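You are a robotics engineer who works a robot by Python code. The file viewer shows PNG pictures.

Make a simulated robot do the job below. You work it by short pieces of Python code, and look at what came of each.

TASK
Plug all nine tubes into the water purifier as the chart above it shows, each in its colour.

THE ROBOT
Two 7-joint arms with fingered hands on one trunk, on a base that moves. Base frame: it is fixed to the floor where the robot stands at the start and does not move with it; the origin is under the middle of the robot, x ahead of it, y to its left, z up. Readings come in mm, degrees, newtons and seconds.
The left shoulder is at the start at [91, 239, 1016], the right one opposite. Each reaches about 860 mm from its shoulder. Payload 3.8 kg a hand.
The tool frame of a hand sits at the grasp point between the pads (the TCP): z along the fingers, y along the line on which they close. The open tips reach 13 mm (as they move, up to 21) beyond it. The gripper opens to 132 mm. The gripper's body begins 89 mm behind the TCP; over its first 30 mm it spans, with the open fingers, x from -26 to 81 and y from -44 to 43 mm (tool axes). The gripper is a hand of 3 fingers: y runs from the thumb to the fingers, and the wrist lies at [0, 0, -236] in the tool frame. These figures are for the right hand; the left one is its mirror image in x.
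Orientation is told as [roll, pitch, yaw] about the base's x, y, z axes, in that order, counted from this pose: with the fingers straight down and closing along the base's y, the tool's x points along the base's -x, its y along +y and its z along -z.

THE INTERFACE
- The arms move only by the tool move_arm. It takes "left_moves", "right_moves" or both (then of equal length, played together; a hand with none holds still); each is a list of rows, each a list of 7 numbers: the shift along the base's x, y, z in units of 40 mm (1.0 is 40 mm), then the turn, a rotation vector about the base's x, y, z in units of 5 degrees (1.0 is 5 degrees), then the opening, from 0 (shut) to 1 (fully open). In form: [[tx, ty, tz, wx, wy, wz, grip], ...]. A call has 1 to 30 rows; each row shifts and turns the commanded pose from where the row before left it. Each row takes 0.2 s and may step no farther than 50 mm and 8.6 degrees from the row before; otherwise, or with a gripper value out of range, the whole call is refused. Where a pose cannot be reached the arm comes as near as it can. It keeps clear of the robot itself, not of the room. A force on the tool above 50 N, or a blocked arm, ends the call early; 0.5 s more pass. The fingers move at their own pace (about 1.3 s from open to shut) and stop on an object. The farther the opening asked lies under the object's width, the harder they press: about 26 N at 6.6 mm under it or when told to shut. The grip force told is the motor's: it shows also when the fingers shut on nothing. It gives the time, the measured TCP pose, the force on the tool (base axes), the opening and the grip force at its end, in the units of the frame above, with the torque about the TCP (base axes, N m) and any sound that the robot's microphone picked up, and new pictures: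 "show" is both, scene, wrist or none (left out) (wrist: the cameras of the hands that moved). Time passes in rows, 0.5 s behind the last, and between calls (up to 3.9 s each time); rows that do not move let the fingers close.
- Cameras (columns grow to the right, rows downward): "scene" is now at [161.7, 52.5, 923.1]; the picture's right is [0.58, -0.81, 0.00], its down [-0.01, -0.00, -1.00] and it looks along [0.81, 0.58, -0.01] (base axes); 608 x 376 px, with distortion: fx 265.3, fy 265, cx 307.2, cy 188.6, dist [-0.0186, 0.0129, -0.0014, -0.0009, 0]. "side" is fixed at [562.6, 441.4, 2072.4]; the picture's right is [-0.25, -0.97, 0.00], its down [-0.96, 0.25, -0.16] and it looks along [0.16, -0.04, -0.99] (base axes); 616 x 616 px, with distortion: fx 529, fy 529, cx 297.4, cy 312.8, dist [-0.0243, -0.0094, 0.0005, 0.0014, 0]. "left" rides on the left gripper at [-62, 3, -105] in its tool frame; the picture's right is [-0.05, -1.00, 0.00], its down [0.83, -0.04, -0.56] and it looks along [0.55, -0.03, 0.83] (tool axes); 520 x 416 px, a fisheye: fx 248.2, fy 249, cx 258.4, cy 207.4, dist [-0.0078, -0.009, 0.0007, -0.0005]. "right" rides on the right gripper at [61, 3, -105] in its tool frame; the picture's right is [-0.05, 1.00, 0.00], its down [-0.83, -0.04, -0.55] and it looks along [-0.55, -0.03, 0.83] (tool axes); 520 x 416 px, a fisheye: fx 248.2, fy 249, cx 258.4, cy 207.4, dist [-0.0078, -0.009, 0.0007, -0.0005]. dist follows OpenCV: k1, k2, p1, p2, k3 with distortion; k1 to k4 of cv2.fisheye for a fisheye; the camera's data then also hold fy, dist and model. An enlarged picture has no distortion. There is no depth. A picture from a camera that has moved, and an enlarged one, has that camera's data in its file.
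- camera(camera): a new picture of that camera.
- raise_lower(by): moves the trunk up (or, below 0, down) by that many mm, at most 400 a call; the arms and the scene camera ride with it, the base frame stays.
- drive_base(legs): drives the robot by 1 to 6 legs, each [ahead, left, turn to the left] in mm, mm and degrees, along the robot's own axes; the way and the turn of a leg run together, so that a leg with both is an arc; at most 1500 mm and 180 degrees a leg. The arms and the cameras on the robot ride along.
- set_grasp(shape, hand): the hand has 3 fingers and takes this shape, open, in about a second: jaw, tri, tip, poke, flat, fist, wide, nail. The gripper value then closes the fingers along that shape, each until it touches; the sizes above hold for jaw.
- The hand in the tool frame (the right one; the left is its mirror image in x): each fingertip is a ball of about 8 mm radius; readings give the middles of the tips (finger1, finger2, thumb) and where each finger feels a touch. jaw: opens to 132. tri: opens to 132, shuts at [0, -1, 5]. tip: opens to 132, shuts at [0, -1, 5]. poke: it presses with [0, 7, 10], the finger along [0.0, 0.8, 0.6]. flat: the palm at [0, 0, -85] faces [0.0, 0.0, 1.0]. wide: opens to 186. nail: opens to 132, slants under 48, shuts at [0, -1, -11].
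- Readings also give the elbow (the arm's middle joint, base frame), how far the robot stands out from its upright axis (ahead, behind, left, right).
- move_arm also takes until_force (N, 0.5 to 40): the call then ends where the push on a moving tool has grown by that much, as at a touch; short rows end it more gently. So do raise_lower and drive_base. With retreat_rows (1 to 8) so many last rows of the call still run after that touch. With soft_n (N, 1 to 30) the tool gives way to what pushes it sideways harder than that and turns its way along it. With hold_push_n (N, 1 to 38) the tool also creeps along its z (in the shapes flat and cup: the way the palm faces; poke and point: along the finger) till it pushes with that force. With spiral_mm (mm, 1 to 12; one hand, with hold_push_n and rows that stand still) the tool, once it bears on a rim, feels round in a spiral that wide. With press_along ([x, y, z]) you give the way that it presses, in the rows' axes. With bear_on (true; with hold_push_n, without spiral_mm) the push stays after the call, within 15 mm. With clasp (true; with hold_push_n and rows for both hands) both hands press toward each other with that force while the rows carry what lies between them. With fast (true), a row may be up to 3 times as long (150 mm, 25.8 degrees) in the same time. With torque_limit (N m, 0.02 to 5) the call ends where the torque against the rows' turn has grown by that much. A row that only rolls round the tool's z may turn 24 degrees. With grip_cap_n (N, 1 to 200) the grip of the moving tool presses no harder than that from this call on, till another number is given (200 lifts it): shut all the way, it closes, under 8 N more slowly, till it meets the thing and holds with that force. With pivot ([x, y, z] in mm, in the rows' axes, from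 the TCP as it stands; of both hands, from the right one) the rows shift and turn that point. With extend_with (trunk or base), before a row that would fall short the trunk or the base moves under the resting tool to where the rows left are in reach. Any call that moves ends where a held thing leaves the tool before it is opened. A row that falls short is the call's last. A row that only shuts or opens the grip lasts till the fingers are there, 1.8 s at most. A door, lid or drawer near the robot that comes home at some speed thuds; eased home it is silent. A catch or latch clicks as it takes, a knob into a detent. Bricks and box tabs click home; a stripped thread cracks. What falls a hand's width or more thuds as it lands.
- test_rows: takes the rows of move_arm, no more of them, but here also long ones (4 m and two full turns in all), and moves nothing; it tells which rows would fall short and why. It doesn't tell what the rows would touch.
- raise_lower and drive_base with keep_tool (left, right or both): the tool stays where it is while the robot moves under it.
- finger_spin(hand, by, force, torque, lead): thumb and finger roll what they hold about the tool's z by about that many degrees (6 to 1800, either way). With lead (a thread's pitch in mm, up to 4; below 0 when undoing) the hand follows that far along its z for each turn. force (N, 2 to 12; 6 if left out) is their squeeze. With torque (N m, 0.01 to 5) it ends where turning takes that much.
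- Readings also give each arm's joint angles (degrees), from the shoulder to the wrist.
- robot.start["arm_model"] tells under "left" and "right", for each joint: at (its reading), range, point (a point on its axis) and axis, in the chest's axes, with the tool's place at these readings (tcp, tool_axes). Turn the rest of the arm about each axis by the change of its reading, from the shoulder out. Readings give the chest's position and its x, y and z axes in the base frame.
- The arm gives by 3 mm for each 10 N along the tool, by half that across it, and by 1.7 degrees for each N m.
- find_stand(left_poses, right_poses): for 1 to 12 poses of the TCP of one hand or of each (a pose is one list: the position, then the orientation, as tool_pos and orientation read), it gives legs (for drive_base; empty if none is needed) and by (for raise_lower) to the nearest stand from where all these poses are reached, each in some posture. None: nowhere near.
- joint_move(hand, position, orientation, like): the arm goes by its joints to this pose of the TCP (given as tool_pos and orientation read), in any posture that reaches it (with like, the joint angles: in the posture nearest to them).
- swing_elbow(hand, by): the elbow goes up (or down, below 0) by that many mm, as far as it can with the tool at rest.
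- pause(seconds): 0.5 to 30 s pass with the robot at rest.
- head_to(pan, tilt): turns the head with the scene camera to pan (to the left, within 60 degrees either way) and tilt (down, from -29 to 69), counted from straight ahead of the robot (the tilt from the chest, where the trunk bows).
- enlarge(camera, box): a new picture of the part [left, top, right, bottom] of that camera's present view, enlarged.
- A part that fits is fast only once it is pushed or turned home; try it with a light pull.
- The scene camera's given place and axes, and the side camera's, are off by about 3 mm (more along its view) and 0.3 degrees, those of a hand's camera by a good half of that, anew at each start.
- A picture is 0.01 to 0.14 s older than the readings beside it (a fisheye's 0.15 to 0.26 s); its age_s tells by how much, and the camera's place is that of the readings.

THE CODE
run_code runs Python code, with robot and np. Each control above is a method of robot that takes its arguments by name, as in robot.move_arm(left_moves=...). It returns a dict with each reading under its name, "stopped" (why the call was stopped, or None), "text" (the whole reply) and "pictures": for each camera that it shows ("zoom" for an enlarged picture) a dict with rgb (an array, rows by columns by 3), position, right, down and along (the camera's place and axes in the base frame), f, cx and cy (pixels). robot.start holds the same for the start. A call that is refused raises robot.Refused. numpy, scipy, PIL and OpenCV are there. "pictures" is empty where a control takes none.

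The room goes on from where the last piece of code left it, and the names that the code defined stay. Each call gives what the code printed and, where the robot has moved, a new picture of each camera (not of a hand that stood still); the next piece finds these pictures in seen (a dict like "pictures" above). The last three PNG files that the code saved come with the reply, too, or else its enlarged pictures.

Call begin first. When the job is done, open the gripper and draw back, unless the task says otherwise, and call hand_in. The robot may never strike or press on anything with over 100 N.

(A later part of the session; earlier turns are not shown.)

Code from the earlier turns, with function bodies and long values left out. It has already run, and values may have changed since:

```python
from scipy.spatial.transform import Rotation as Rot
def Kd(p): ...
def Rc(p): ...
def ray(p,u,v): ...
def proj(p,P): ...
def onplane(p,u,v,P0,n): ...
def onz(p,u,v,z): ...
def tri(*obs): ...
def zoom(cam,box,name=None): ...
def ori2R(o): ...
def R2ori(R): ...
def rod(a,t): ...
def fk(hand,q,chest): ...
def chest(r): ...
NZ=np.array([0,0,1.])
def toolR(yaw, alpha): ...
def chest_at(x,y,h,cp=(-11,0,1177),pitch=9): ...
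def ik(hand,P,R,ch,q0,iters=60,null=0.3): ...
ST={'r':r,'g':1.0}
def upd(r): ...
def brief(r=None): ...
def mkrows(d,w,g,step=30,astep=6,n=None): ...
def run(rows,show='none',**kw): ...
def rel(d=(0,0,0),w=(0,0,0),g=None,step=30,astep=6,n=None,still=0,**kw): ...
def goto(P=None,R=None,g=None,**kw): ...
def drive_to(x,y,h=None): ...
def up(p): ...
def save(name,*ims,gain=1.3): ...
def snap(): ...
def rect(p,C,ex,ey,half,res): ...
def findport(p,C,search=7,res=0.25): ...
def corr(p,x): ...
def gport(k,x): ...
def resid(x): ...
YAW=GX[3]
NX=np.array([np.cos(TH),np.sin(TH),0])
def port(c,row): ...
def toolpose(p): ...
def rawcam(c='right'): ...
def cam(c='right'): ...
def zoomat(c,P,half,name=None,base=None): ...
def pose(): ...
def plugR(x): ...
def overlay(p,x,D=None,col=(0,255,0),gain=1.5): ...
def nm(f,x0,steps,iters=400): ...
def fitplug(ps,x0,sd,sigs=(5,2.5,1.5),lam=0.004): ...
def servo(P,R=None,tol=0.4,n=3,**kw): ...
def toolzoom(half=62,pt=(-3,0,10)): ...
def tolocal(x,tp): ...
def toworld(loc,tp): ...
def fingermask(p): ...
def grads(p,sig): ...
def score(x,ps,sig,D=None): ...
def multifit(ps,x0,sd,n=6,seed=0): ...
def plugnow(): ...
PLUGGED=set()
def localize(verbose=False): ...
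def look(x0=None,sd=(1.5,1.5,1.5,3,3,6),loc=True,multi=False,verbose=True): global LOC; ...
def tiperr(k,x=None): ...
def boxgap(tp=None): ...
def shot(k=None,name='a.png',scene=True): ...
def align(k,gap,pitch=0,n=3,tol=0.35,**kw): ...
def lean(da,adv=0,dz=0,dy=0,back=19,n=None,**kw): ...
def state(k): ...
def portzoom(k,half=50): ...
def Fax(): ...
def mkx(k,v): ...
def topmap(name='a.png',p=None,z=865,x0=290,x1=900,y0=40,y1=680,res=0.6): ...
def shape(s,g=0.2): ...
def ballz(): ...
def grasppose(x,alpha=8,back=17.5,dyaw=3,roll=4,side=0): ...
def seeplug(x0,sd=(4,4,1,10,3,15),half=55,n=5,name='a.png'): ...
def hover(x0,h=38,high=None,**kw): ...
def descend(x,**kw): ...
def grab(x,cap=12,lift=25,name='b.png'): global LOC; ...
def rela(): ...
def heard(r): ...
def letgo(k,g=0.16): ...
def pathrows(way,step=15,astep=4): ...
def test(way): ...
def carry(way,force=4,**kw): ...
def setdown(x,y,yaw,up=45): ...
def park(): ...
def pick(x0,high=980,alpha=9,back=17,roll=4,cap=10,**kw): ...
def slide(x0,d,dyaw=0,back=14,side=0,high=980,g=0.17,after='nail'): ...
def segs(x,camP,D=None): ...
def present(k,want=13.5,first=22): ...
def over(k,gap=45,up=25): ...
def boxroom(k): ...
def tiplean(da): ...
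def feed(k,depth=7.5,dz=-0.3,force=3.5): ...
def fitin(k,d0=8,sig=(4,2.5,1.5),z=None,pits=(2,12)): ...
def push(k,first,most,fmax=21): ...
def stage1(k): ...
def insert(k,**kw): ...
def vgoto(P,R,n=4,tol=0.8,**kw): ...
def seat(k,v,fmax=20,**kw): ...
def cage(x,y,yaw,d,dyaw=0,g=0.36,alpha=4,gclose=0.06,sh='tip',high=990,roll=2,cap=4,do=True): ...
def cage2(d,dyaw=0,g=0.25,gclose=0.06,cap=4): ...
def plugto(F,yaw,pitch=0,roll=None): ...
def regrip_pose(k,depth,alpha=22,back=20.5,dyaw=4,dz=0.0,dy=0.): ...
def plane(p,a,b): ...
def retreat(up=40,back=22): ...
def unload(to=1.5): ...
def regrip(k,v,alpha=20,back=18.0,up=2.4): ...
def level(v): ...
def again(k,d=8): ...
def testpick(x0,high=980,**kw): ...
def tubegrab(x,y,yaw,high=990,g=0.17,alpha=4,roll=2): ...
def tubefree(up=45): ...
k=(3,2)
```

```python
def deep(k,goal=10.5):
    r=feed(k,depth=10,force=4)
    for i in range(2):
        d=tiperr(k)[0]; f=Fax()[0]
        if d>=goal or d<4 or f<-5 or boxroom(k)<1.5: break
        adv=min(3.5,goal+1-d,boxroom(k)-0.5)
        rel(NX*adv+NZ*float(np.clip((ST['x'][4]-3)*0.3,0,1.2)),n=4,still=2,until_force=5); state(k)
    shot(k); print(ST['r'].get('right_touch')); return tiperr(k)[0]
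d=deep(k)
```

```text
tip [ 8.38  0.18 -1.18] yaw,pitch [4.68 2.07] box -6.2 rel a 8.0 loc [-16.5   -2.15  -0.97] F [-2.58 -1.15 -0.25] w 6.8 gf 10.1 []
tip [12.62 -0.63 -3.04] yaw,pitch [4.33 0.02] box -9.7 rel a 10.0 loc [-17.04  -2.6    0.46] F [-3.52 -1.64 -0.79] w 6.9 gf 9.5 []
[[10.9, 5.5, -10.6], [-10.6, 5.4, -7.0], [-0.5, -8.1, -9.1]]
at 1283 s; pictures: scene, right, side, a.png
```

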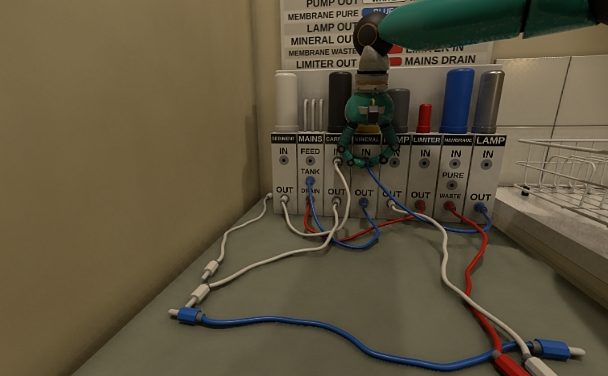

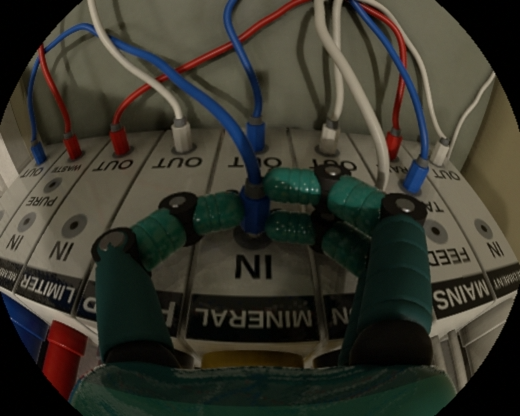

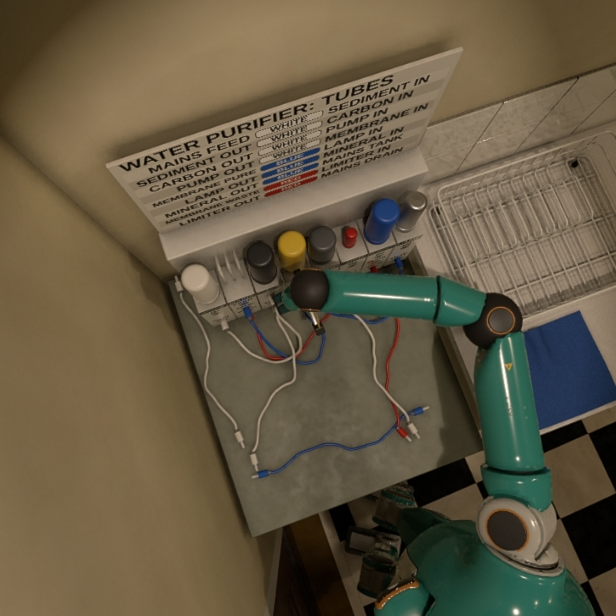

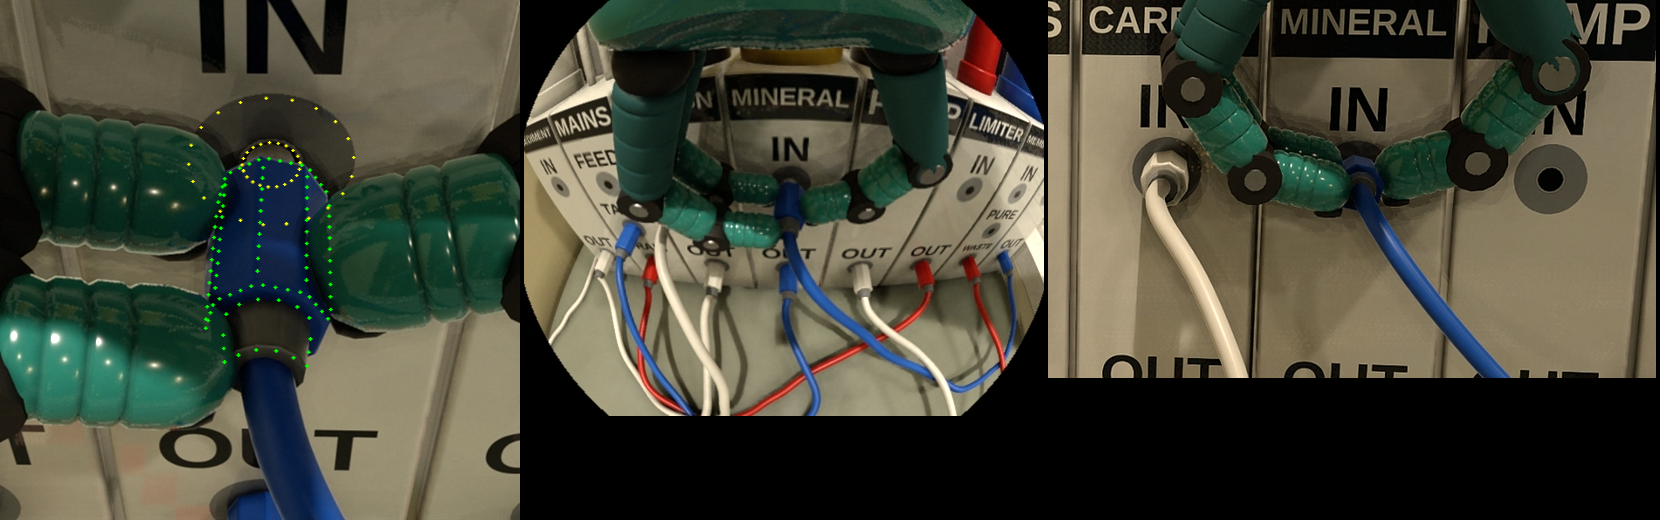

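```python
def finish(k,g=0.15):
    d0=min(tiperr(k)[0],10.5); rel(g=g,still=1); portzoom(k,60); v,s=fitin(k,d0); print('free in port',v,round(s,2)); shot(k,'a.png')
    if v[0]>4 and s>0.42: ok=seat(k,v); print(ok); return ok
ok=finish(k)
if ok: retreat(); park(); topmap('c.png')
```

```text
free in port [ 9.28  4.95  5.91 13.52  0.1  -0.17] 0.64
regrip err [ 0.34 -0.14  0.13]
w 8.2 [[10.2, 4.0, -12.7], [-11.9, 4.8, -7.3], [-0.1, -8.2, -11.7]]
gripped [ 9.72  5.6   4.91  9.47 -0.05 -0.07] 0.55
level [-0.    0.02  1.7 ] [-0.14  0.46 -0.75]
8.7 [-10.84  -0.08  -0.24] []
10.2 [-12.57  -1.13  -0.21] []
11.7 [-9.54 -0.67 -0.67] ['heard: snap']
home [-11.52  -1.12  -0.53] []
pull [1.58 0.56 0.13] []
pull [4.61 0.26 0.07] []
final [16.27  5.98 -1.36  7.57  0.14 -0.1 ] 0.67
True
at 1303 s; pictures: scene, right, side, a.png, b.png, c.png
```

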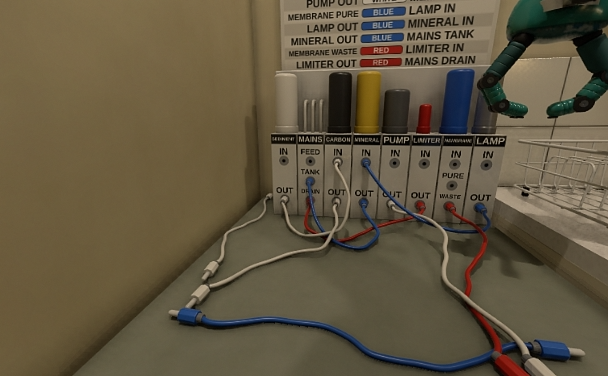

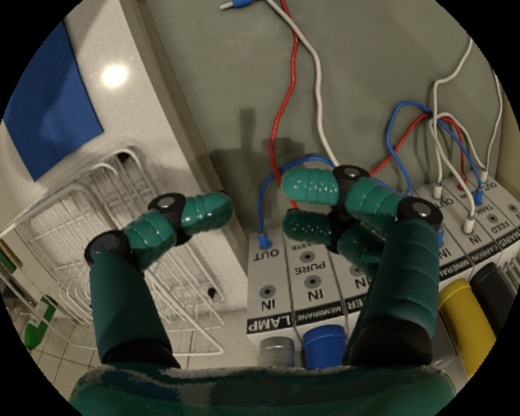

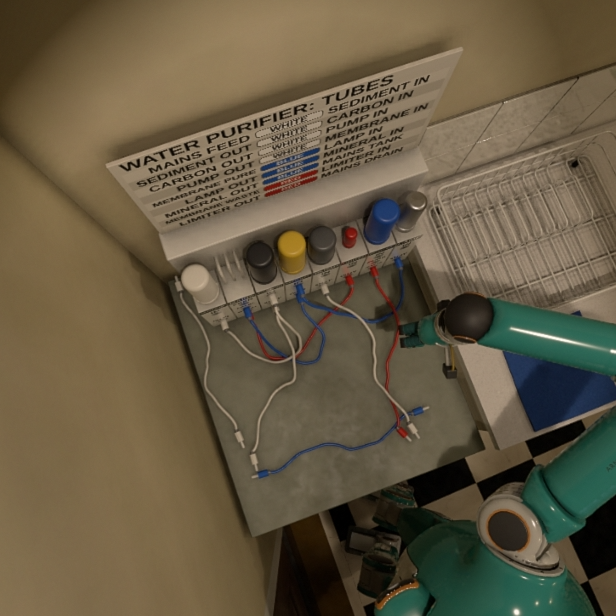

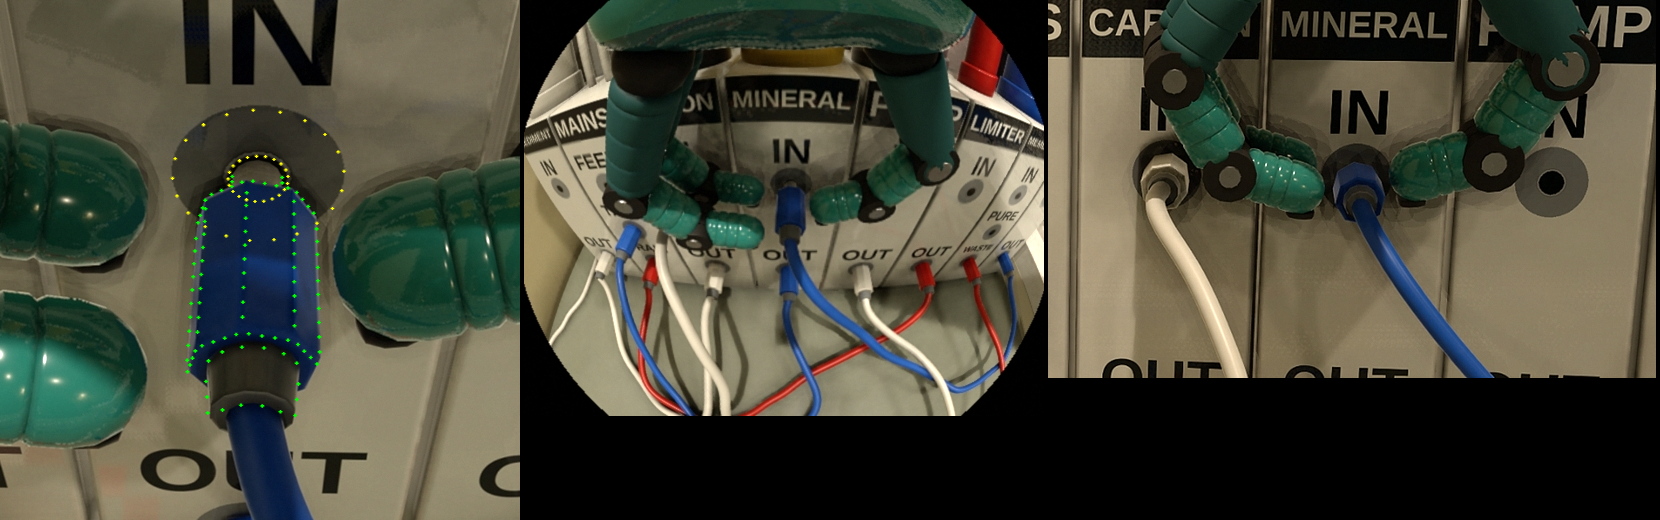

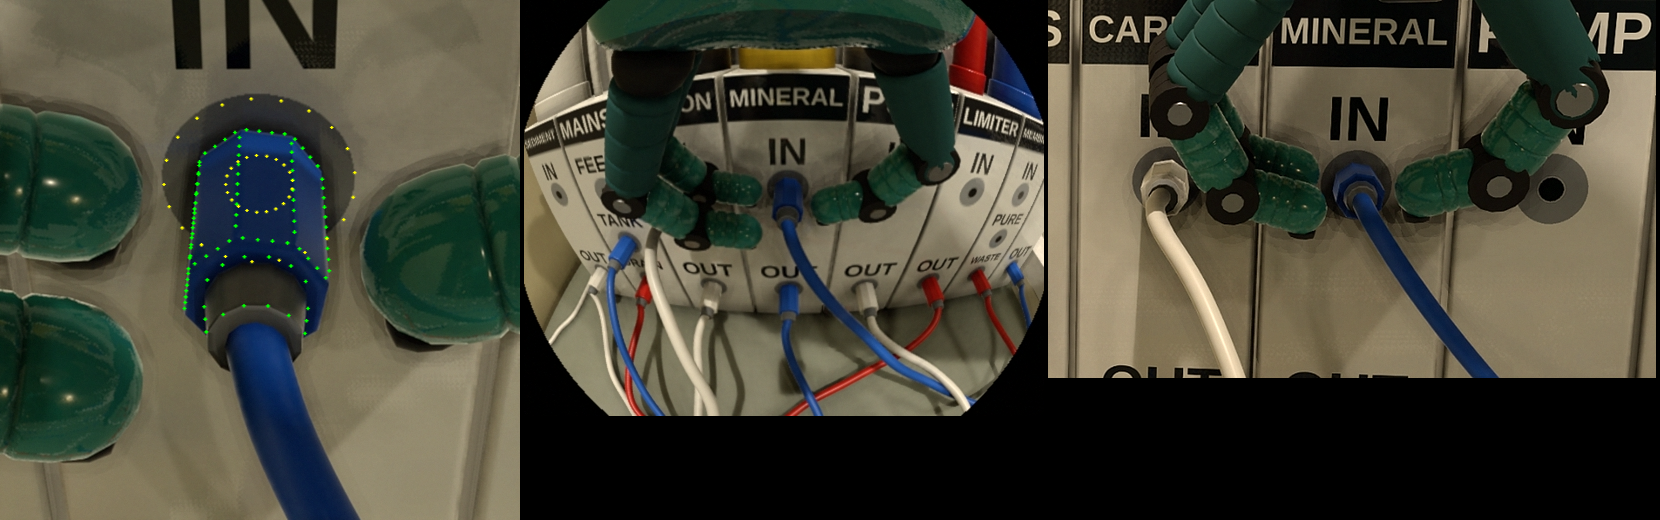

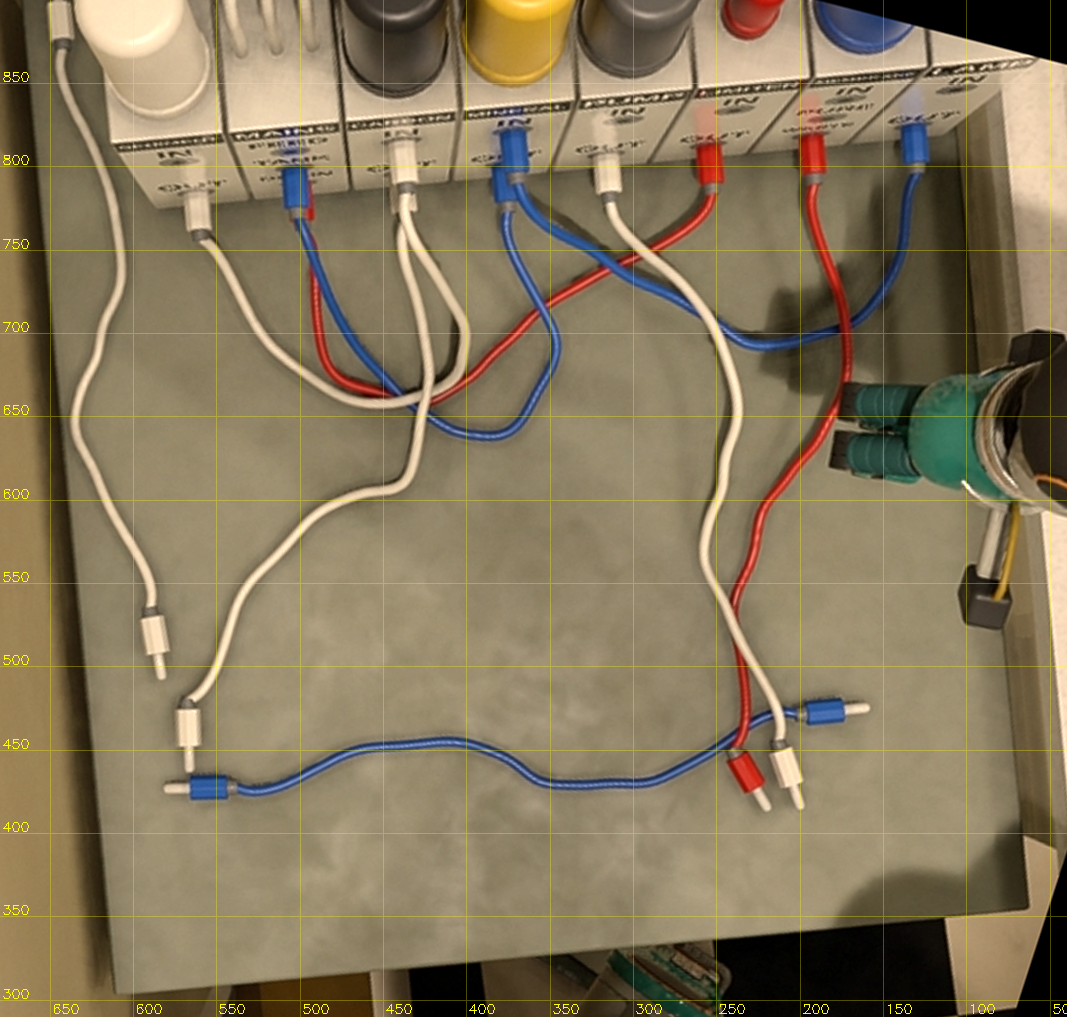

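```python
goto([520,400,1010],toolR(60,4))
tubegrab(452,455,98)
rel([0,0,5],n=2); rel([-48,-5,0],[0,0,8],step=5,until_force=5); tubefree()
goto([480,330,1010]); park(); topmap('c.png')
```

```text
STOPPED stopped in row 13 (right hand): the force on the tool changed by as much as was asked; the commanded pose now lies on the row's line, as far along as the tool got
[451.09 457.21 858.76] [None, None, [2.0, -18.2, -3.5]]
0.0 [[14.7, 2.2, -2.8], None, [4.1, -8.3, -2.6]]
STOPPED stopped in row 4 (right hand): the force on the tool changed by as much as was asked; the commanded pose now lies on the row's line, as far along as the tool got
at 1333 s; pictures: scene, side, b.png, c.png
```

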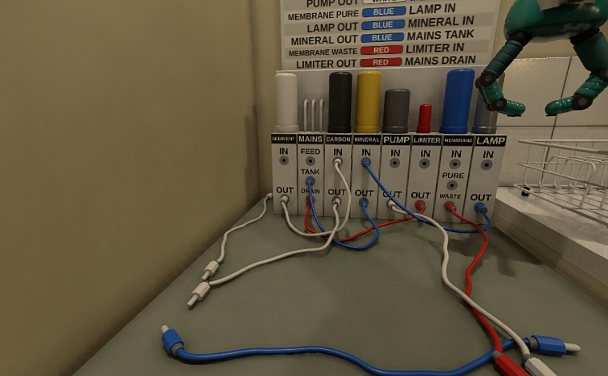

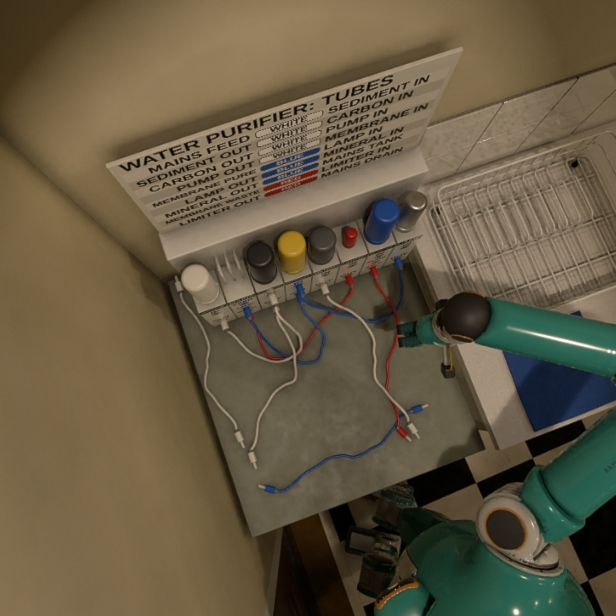

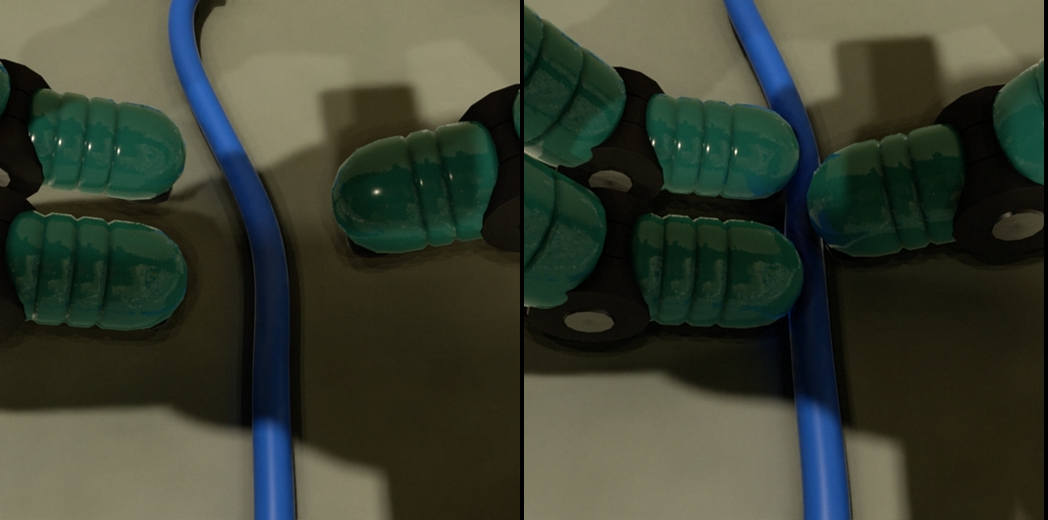

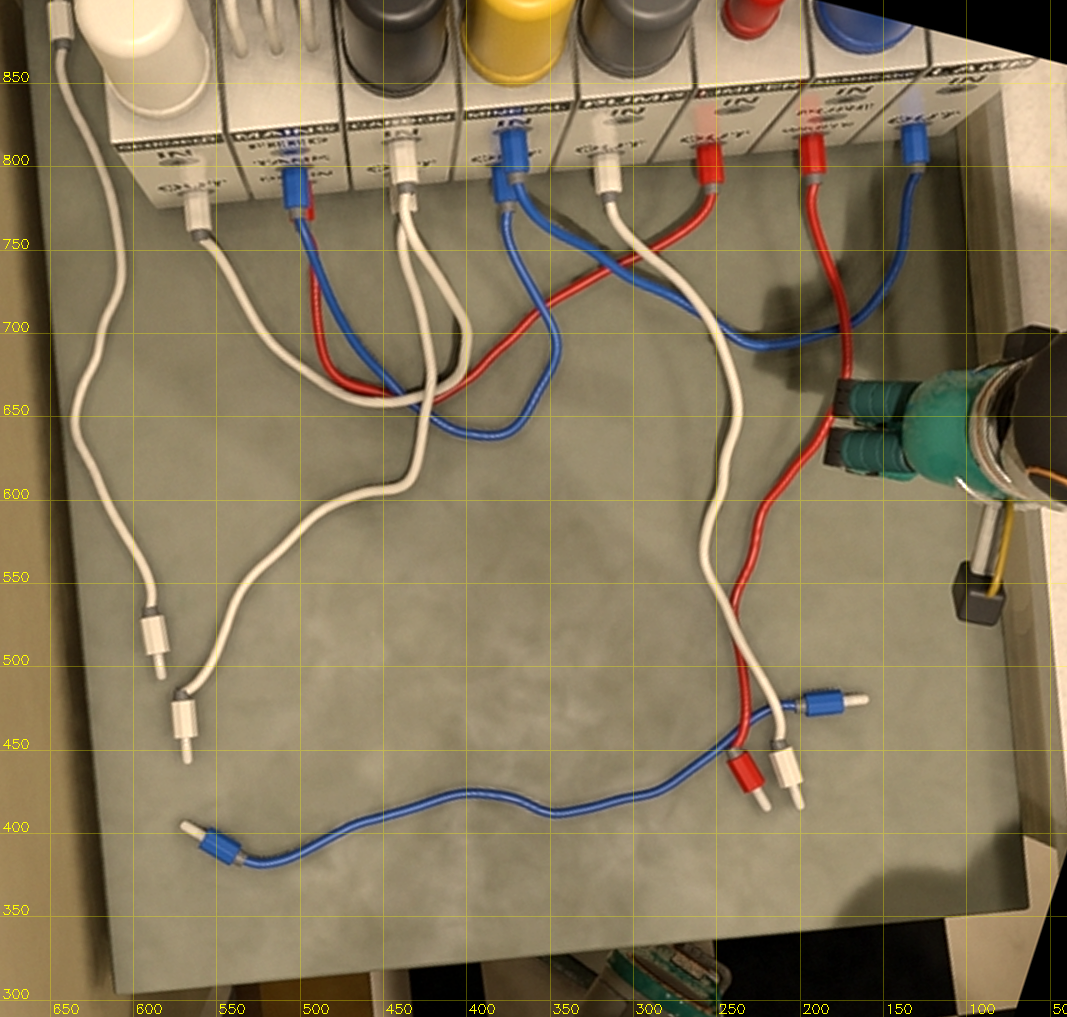

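```python
goto([500,440,1010],toolR(50,5)); rel(g=0.19)
xp=pick([399,556,865,58,0,0],high=970,alpha=11,back=18,roll=4); brief()
```

```text
seen [400.68 557.12 865.69  59.25   0.77 -17.03] [np.float64(0.64), np.float64(0.64), np.float64(0.64), np.float64(0.64), np.float64(0.64)]
seen [398.96 555.63 864.95  59.59  -0.33 -19.91] [np.float64(0.62), np.float64(0.62)]
STOPPED stopped in row 8 (right hand): the force on the tool changed by as much as was asked; the commanded pose now lies on the row's line, as far along as the tool got
down: off [-0.43 -0.15  0.42] None
w 9.4 gf 9.9 [[11.7, 11.6, -11.4], [-11.7, 11.6, -11.0], [0.4, -14.6, -13.1]] [[10.8, 5.3, -10.1], [-10.8, 5.7, -10.3], [0.1, -7.1, -11.2]]
plug [400.12 555.12 865.45  58.81   1.1  -16.93] score 0.57 loc [-18.17  -1.45  -3.17] rel alpha 9.7 rel yaw -3.5
w 8.0 [[10.3, 5.4, -10.5], [-10.9, 5.9, -9.2], [-0.2, -8.0, -9.2]] None
plug [399.23 555.34 887.31  57.76  -0.01 -18.53] score 0.53 loc [-18.05  -1.55  -2.03] rel alpha 10.7 rel yaw -4.6
t 1346.2 pos [388.9, 542.0, 881.5] ori [4.2, -11.0, 61.5] F [-0.1, 0.7, -0.2] w 8.0 gf 9.8 q [ 67.  53. -61. 119.  66. -86. -15.] elb [ 580.  269. 1106.] stop None
   > right_touch: [[10.3, 5.4, -10.5], [-10.9, 5.9, -9.2], [-0.2, -8.0, -9.2]]
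at 1346 s; pictures: scene, right, side, a.png, b.png
```

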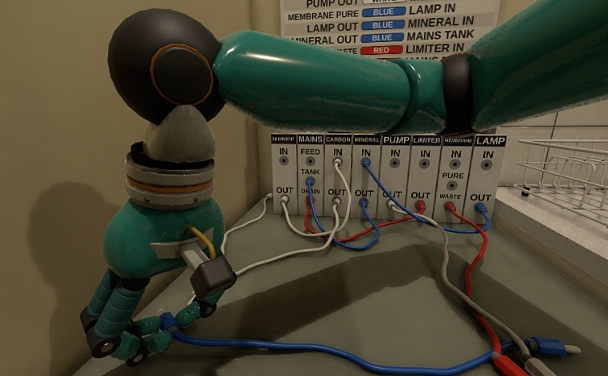

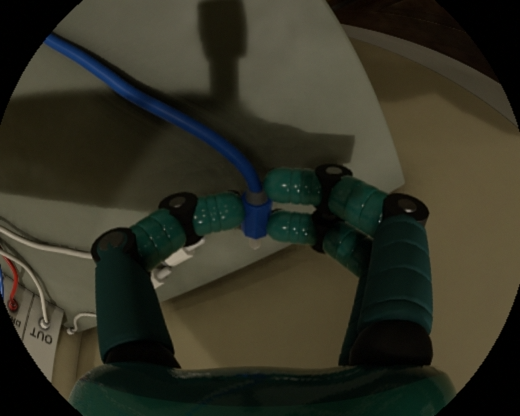

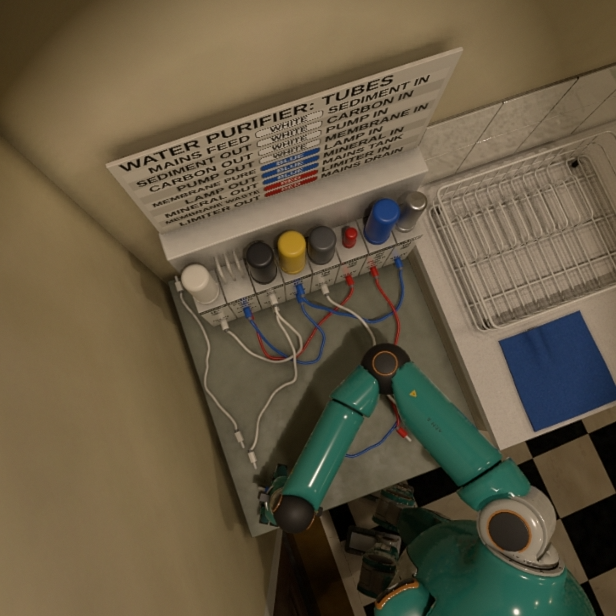

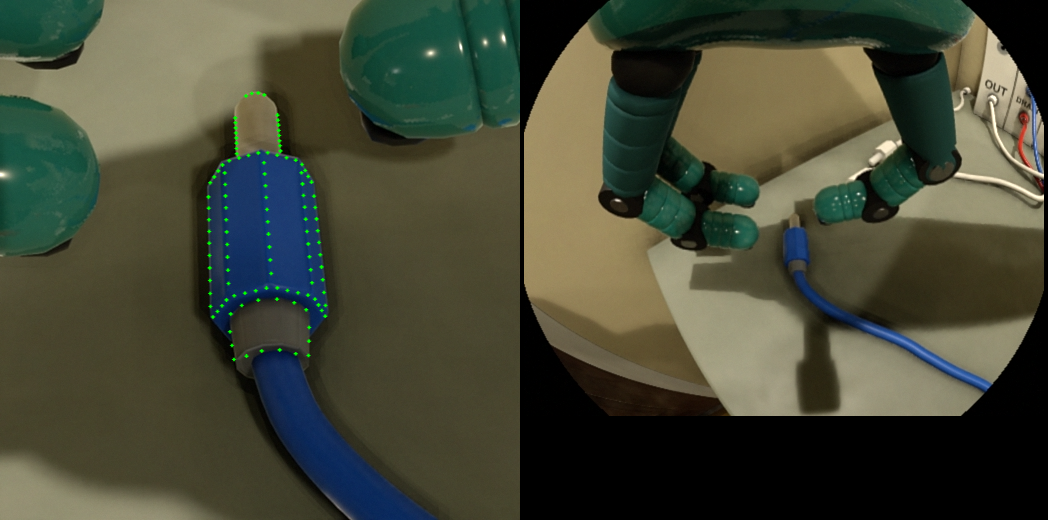

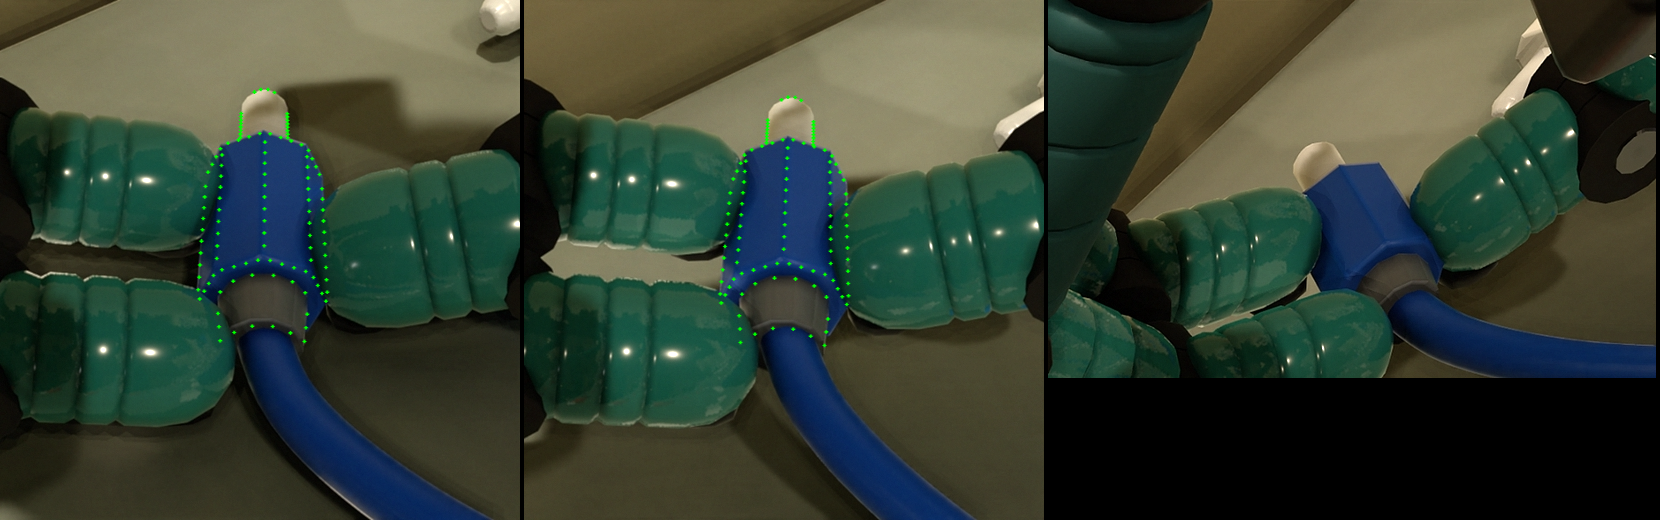

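```python
carry([[440,555,950,65],[520,555,1020,70],[600,555,1070,68],[660,550,1100,60]],step=10)
save('a.png',zoomat('side',[500,330,865],150)['rgb'],gain=1.3); brief()
```

```text
carried to [ 660.19  550.62 1101.96   60.31   -0.04  -23.78] w 7.7 q [  84.   72.  -50.   83.   88. -100.  -65.] None
t 1360.7 pos [651.3, 534.6, 1095.5] ori [-1.1, -10.6, 65.1] F [-0.1, 0.4, -0.5] w 7.7 gf 9.9 q [  84.   72.  -50.   83.   88. -100.  -65.] elb [ 605.  216. 1232.] stop None
   > right_touch: [[10.0, 5.2, -11.6], [-11.4, 5.3, -9.8], [-0.1, -8.1, -10.5]]
at 1361 s; pictures: scene, right, side, a.png
```

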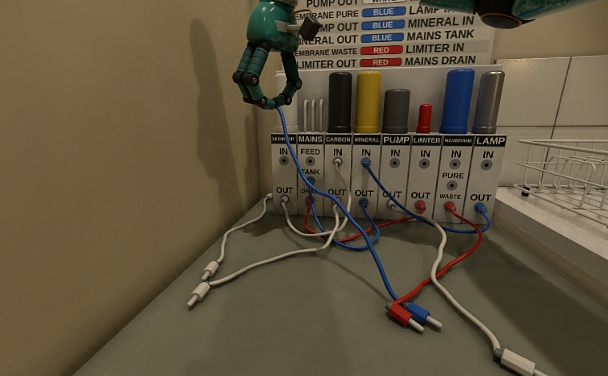

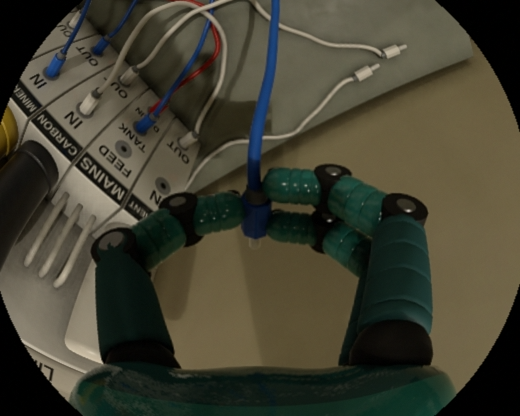

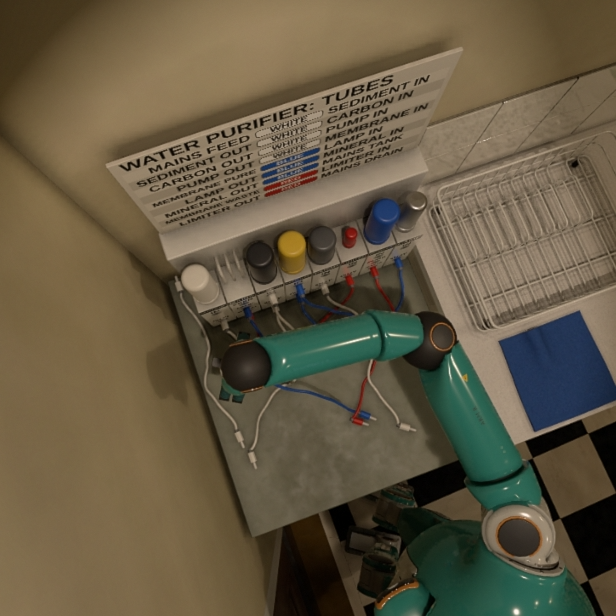

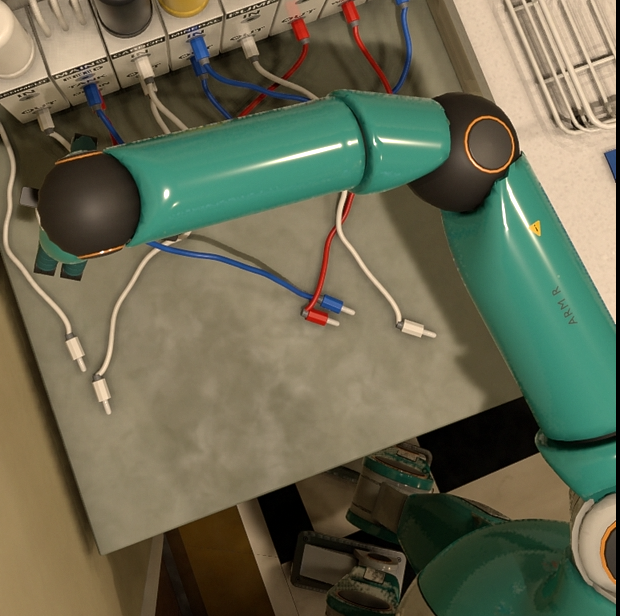

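```python
carry([[645,530,1135,58],[620,495,1170,55]],step=8)
save('a.png',zoomat('scene',[520,330,885],90)['rgb'],gain=1.3); brief()
```

```text
carried to [ 621.02  493.45 1169.88   54.9     0.08  -23.7 ] w 6.7 q [  90.   81.  -49.   95.   97. -106.  -52.] None
t 1365.0 pos [610.2, 480.8, 1164.8] ori [-0.8, -10.8, 59.6] F [0.0, 0.0, 0.4] w 6.7 gf 9.7 q [  90.   81.  -49.   95.   97. -106.  -52.] elb [ 608.  175. 1268.] stop None
   > right_touch: [[9.9, 5.3, -11.0], [-10.0, 4.3, -7.9], [-0.6, -8.0, -8.7]]
at 1365 s; pictures: scene, right, side, a.png
```

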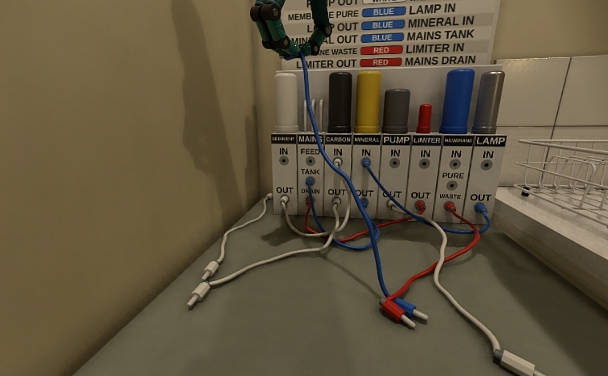

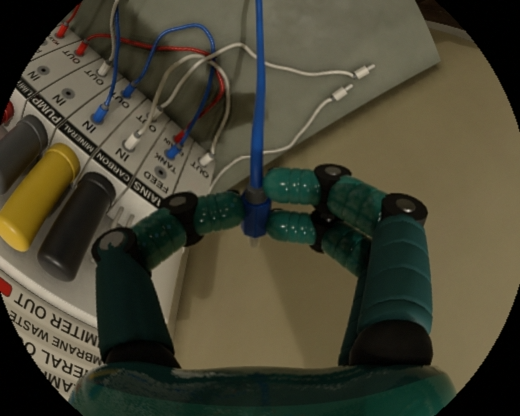

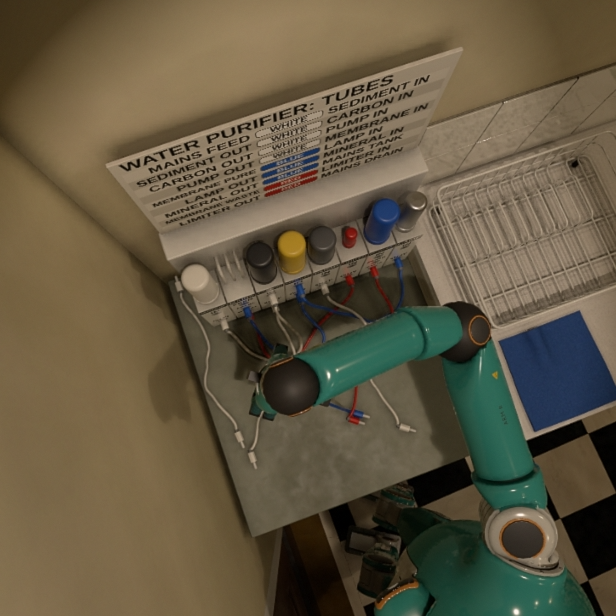

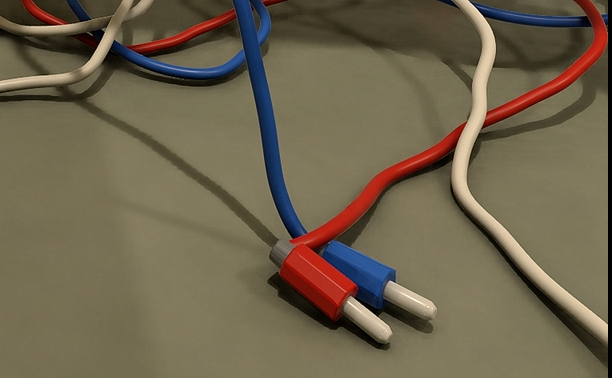

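```python
carry([[612,480,1200,55,10],[605,470,1228,55,16]],step=8)
save('a.png',zoomat('scene',[520,330,895],90)['rgb'],gain=1.3); brief()
```

```text
carried to [ 604.27  470.63 1227.13   54.86   16.3   -23.67] w 7.0 q [ 91.  91. -43. 110.  96. -98. -46.] None
t 1368.3 pos [597.2, 459.7, 1217.1] ori [-2.4, -27.0, 60.0] F [-0.2, 0.1, -0.7] w 7.0 gf 6.8 q [ 91.  91. -43. 110.  96. -98. -46.] elb [ 597.  113. 1287.] stop None
   > right_touch: [[10.4, 5.1, -10.3], [-9.5, 4.9, -7.5], [0.3, -7.9, -9.5]]
at 1369 s; pictures: scene, right, side, a.png
```

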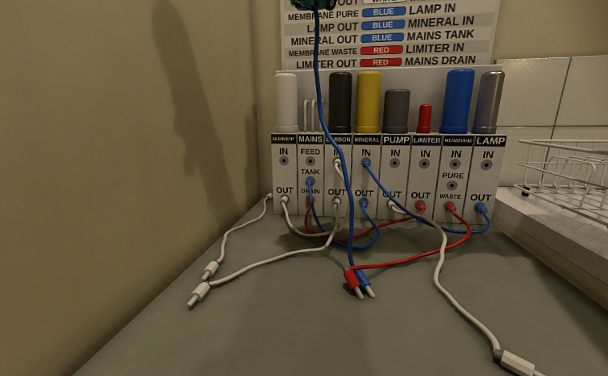

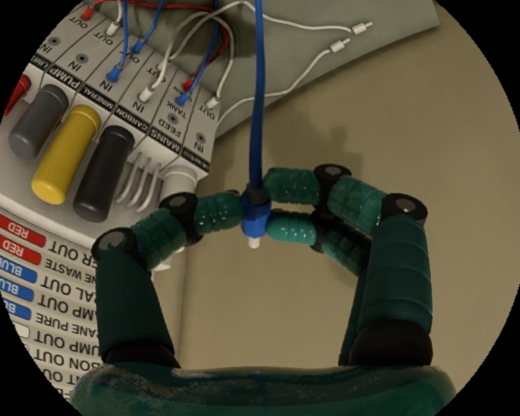

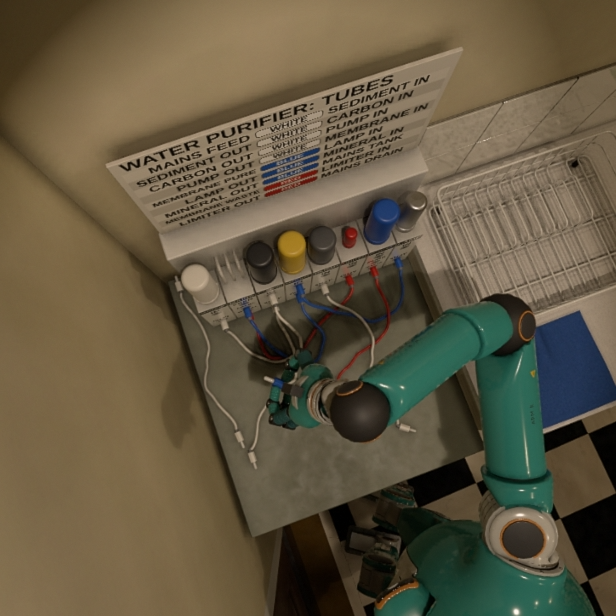

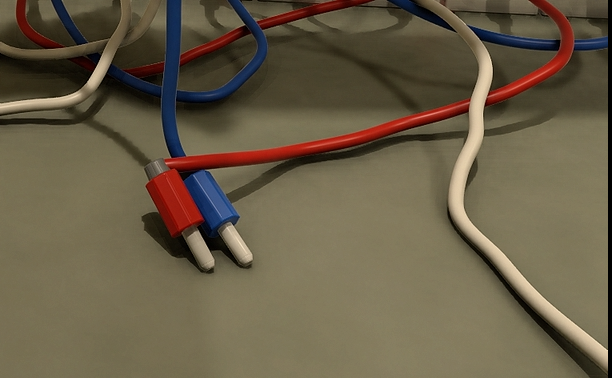

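```python
carry([[612,460,1262,55,20]],step=6); rel(still=2)
save('a.png',zoomat('scene',[540,350,905],90)['rgb'],gain=1.3); brief()
```

```text
carried to [ 611.1   460.95 1261.01   54.94   19.84  -23.59] w 7.0 q [  93.   93.  -41.  109.   96. -100.  -48.] None
t 1372.1 pos [604.5, 450.4, 1250.6] ori [-2.6, -30.4, 60.4] F [0.16, -0.03, -0.49] w 7.0 gf 7.0 q [  93.   93.  -41.  109.   96. -100.  -48.] elb [ 595.  107. 1298.] stop None
   > right_touch: [[10.5, 5.0, -10.6], [-10.4, 5.5, -7.3], [-0.5, -7.5, -10.2]]
at 1372 s; pictures: scene, right, side, a.png
```

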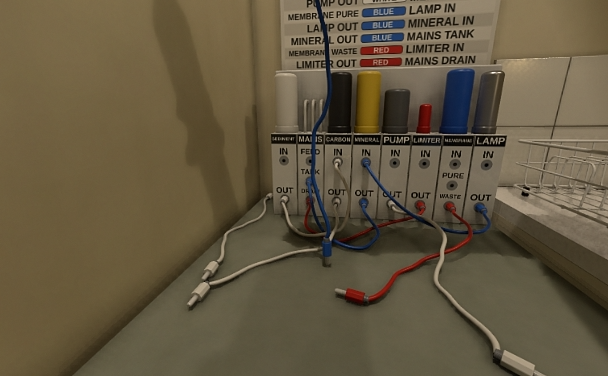

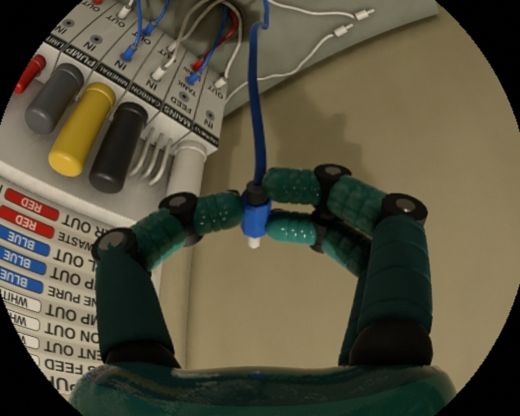

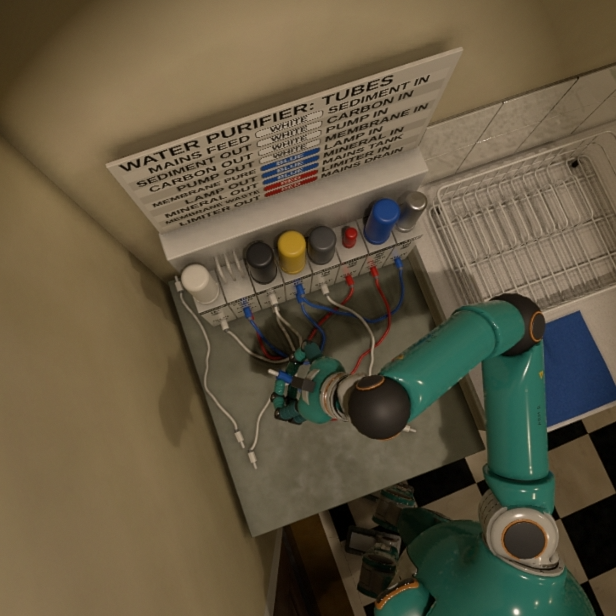

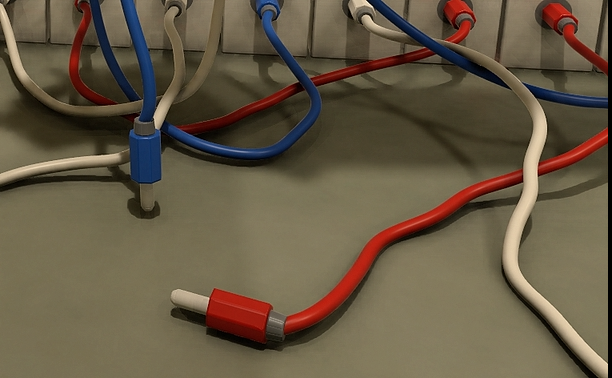

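```python
way=[[605,460,1280,55,22],[520,410,1280,48,26],[465,365,1275,40,30],[470,362,1235,38,26],[520,340,1190,30,18],[600,300,1120,20,10],[690,245,1040,10,3],[735,200,990,YAW,0]]
p,Rr=pose(); rows=[]
for w in way:
    P,R=plugto(w[:3],*w[3:]); rows.append(list((P-p)/40)+list(np.degrees(Rot.from_matrix(R@Rr.T).as_rotvec())/5)+[0]); p,Rr=P,R
print(robot.test_rows(right_moves=rows)['text'][:600])
```

```text
every row is in reach
right fingertips at the last pose, as now bent (base frame): [[703.0, 207.0, 993.0], [727.0, 211.0, 997.0], [719.0, 184.0, 997.0]]
at 1374 s; pictures: scene, side
```

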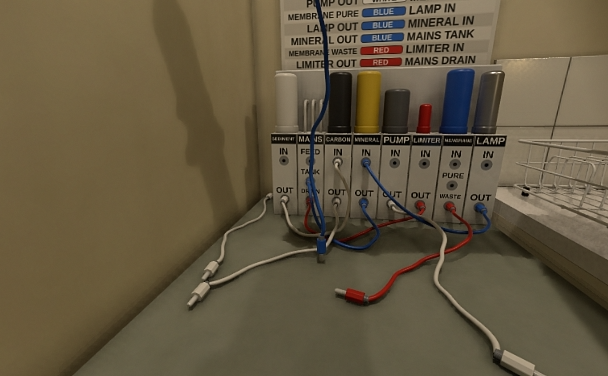

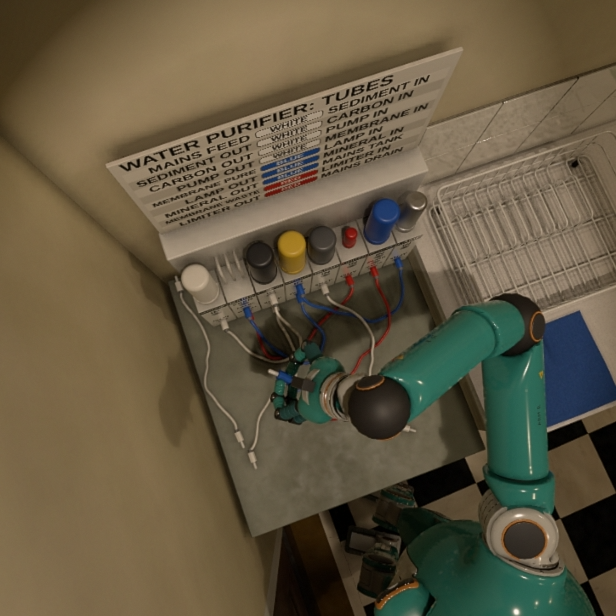

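```python
carry([[605,460,1282,55,22],[520,405,1282,48,27],[445,330,1278,38,32]],step=8); rel(still=6)
save('a.png',zoomat('side',[450,310,885],90)['rgb'],gain=1.3); brief()
```

```text
carried to [ 451.92  334.43 1277.92   38.87   31.43  -23.65] w 7.0 q [ 123.   94.  -40.  144.  118. -116.    6.] None
t 1384.8 pos [442.9, 325.9, 1264.6] ori [-4.3, -41.9, 45.3] F [-0.04, -0.07, -0.5] w 7.0 gf 6.7 q [ 123.   94.  -40.  144.  118. -116.    6.] elb [ 568.   93. 1350.] stop None
   > right_touch: [[10.0, 5.1, -10.9], [-10.2, 5.2, -7.9], [0.3, -8.3, -9.7]]
at 1385 s; pictures: scene, right, side, a.png
```

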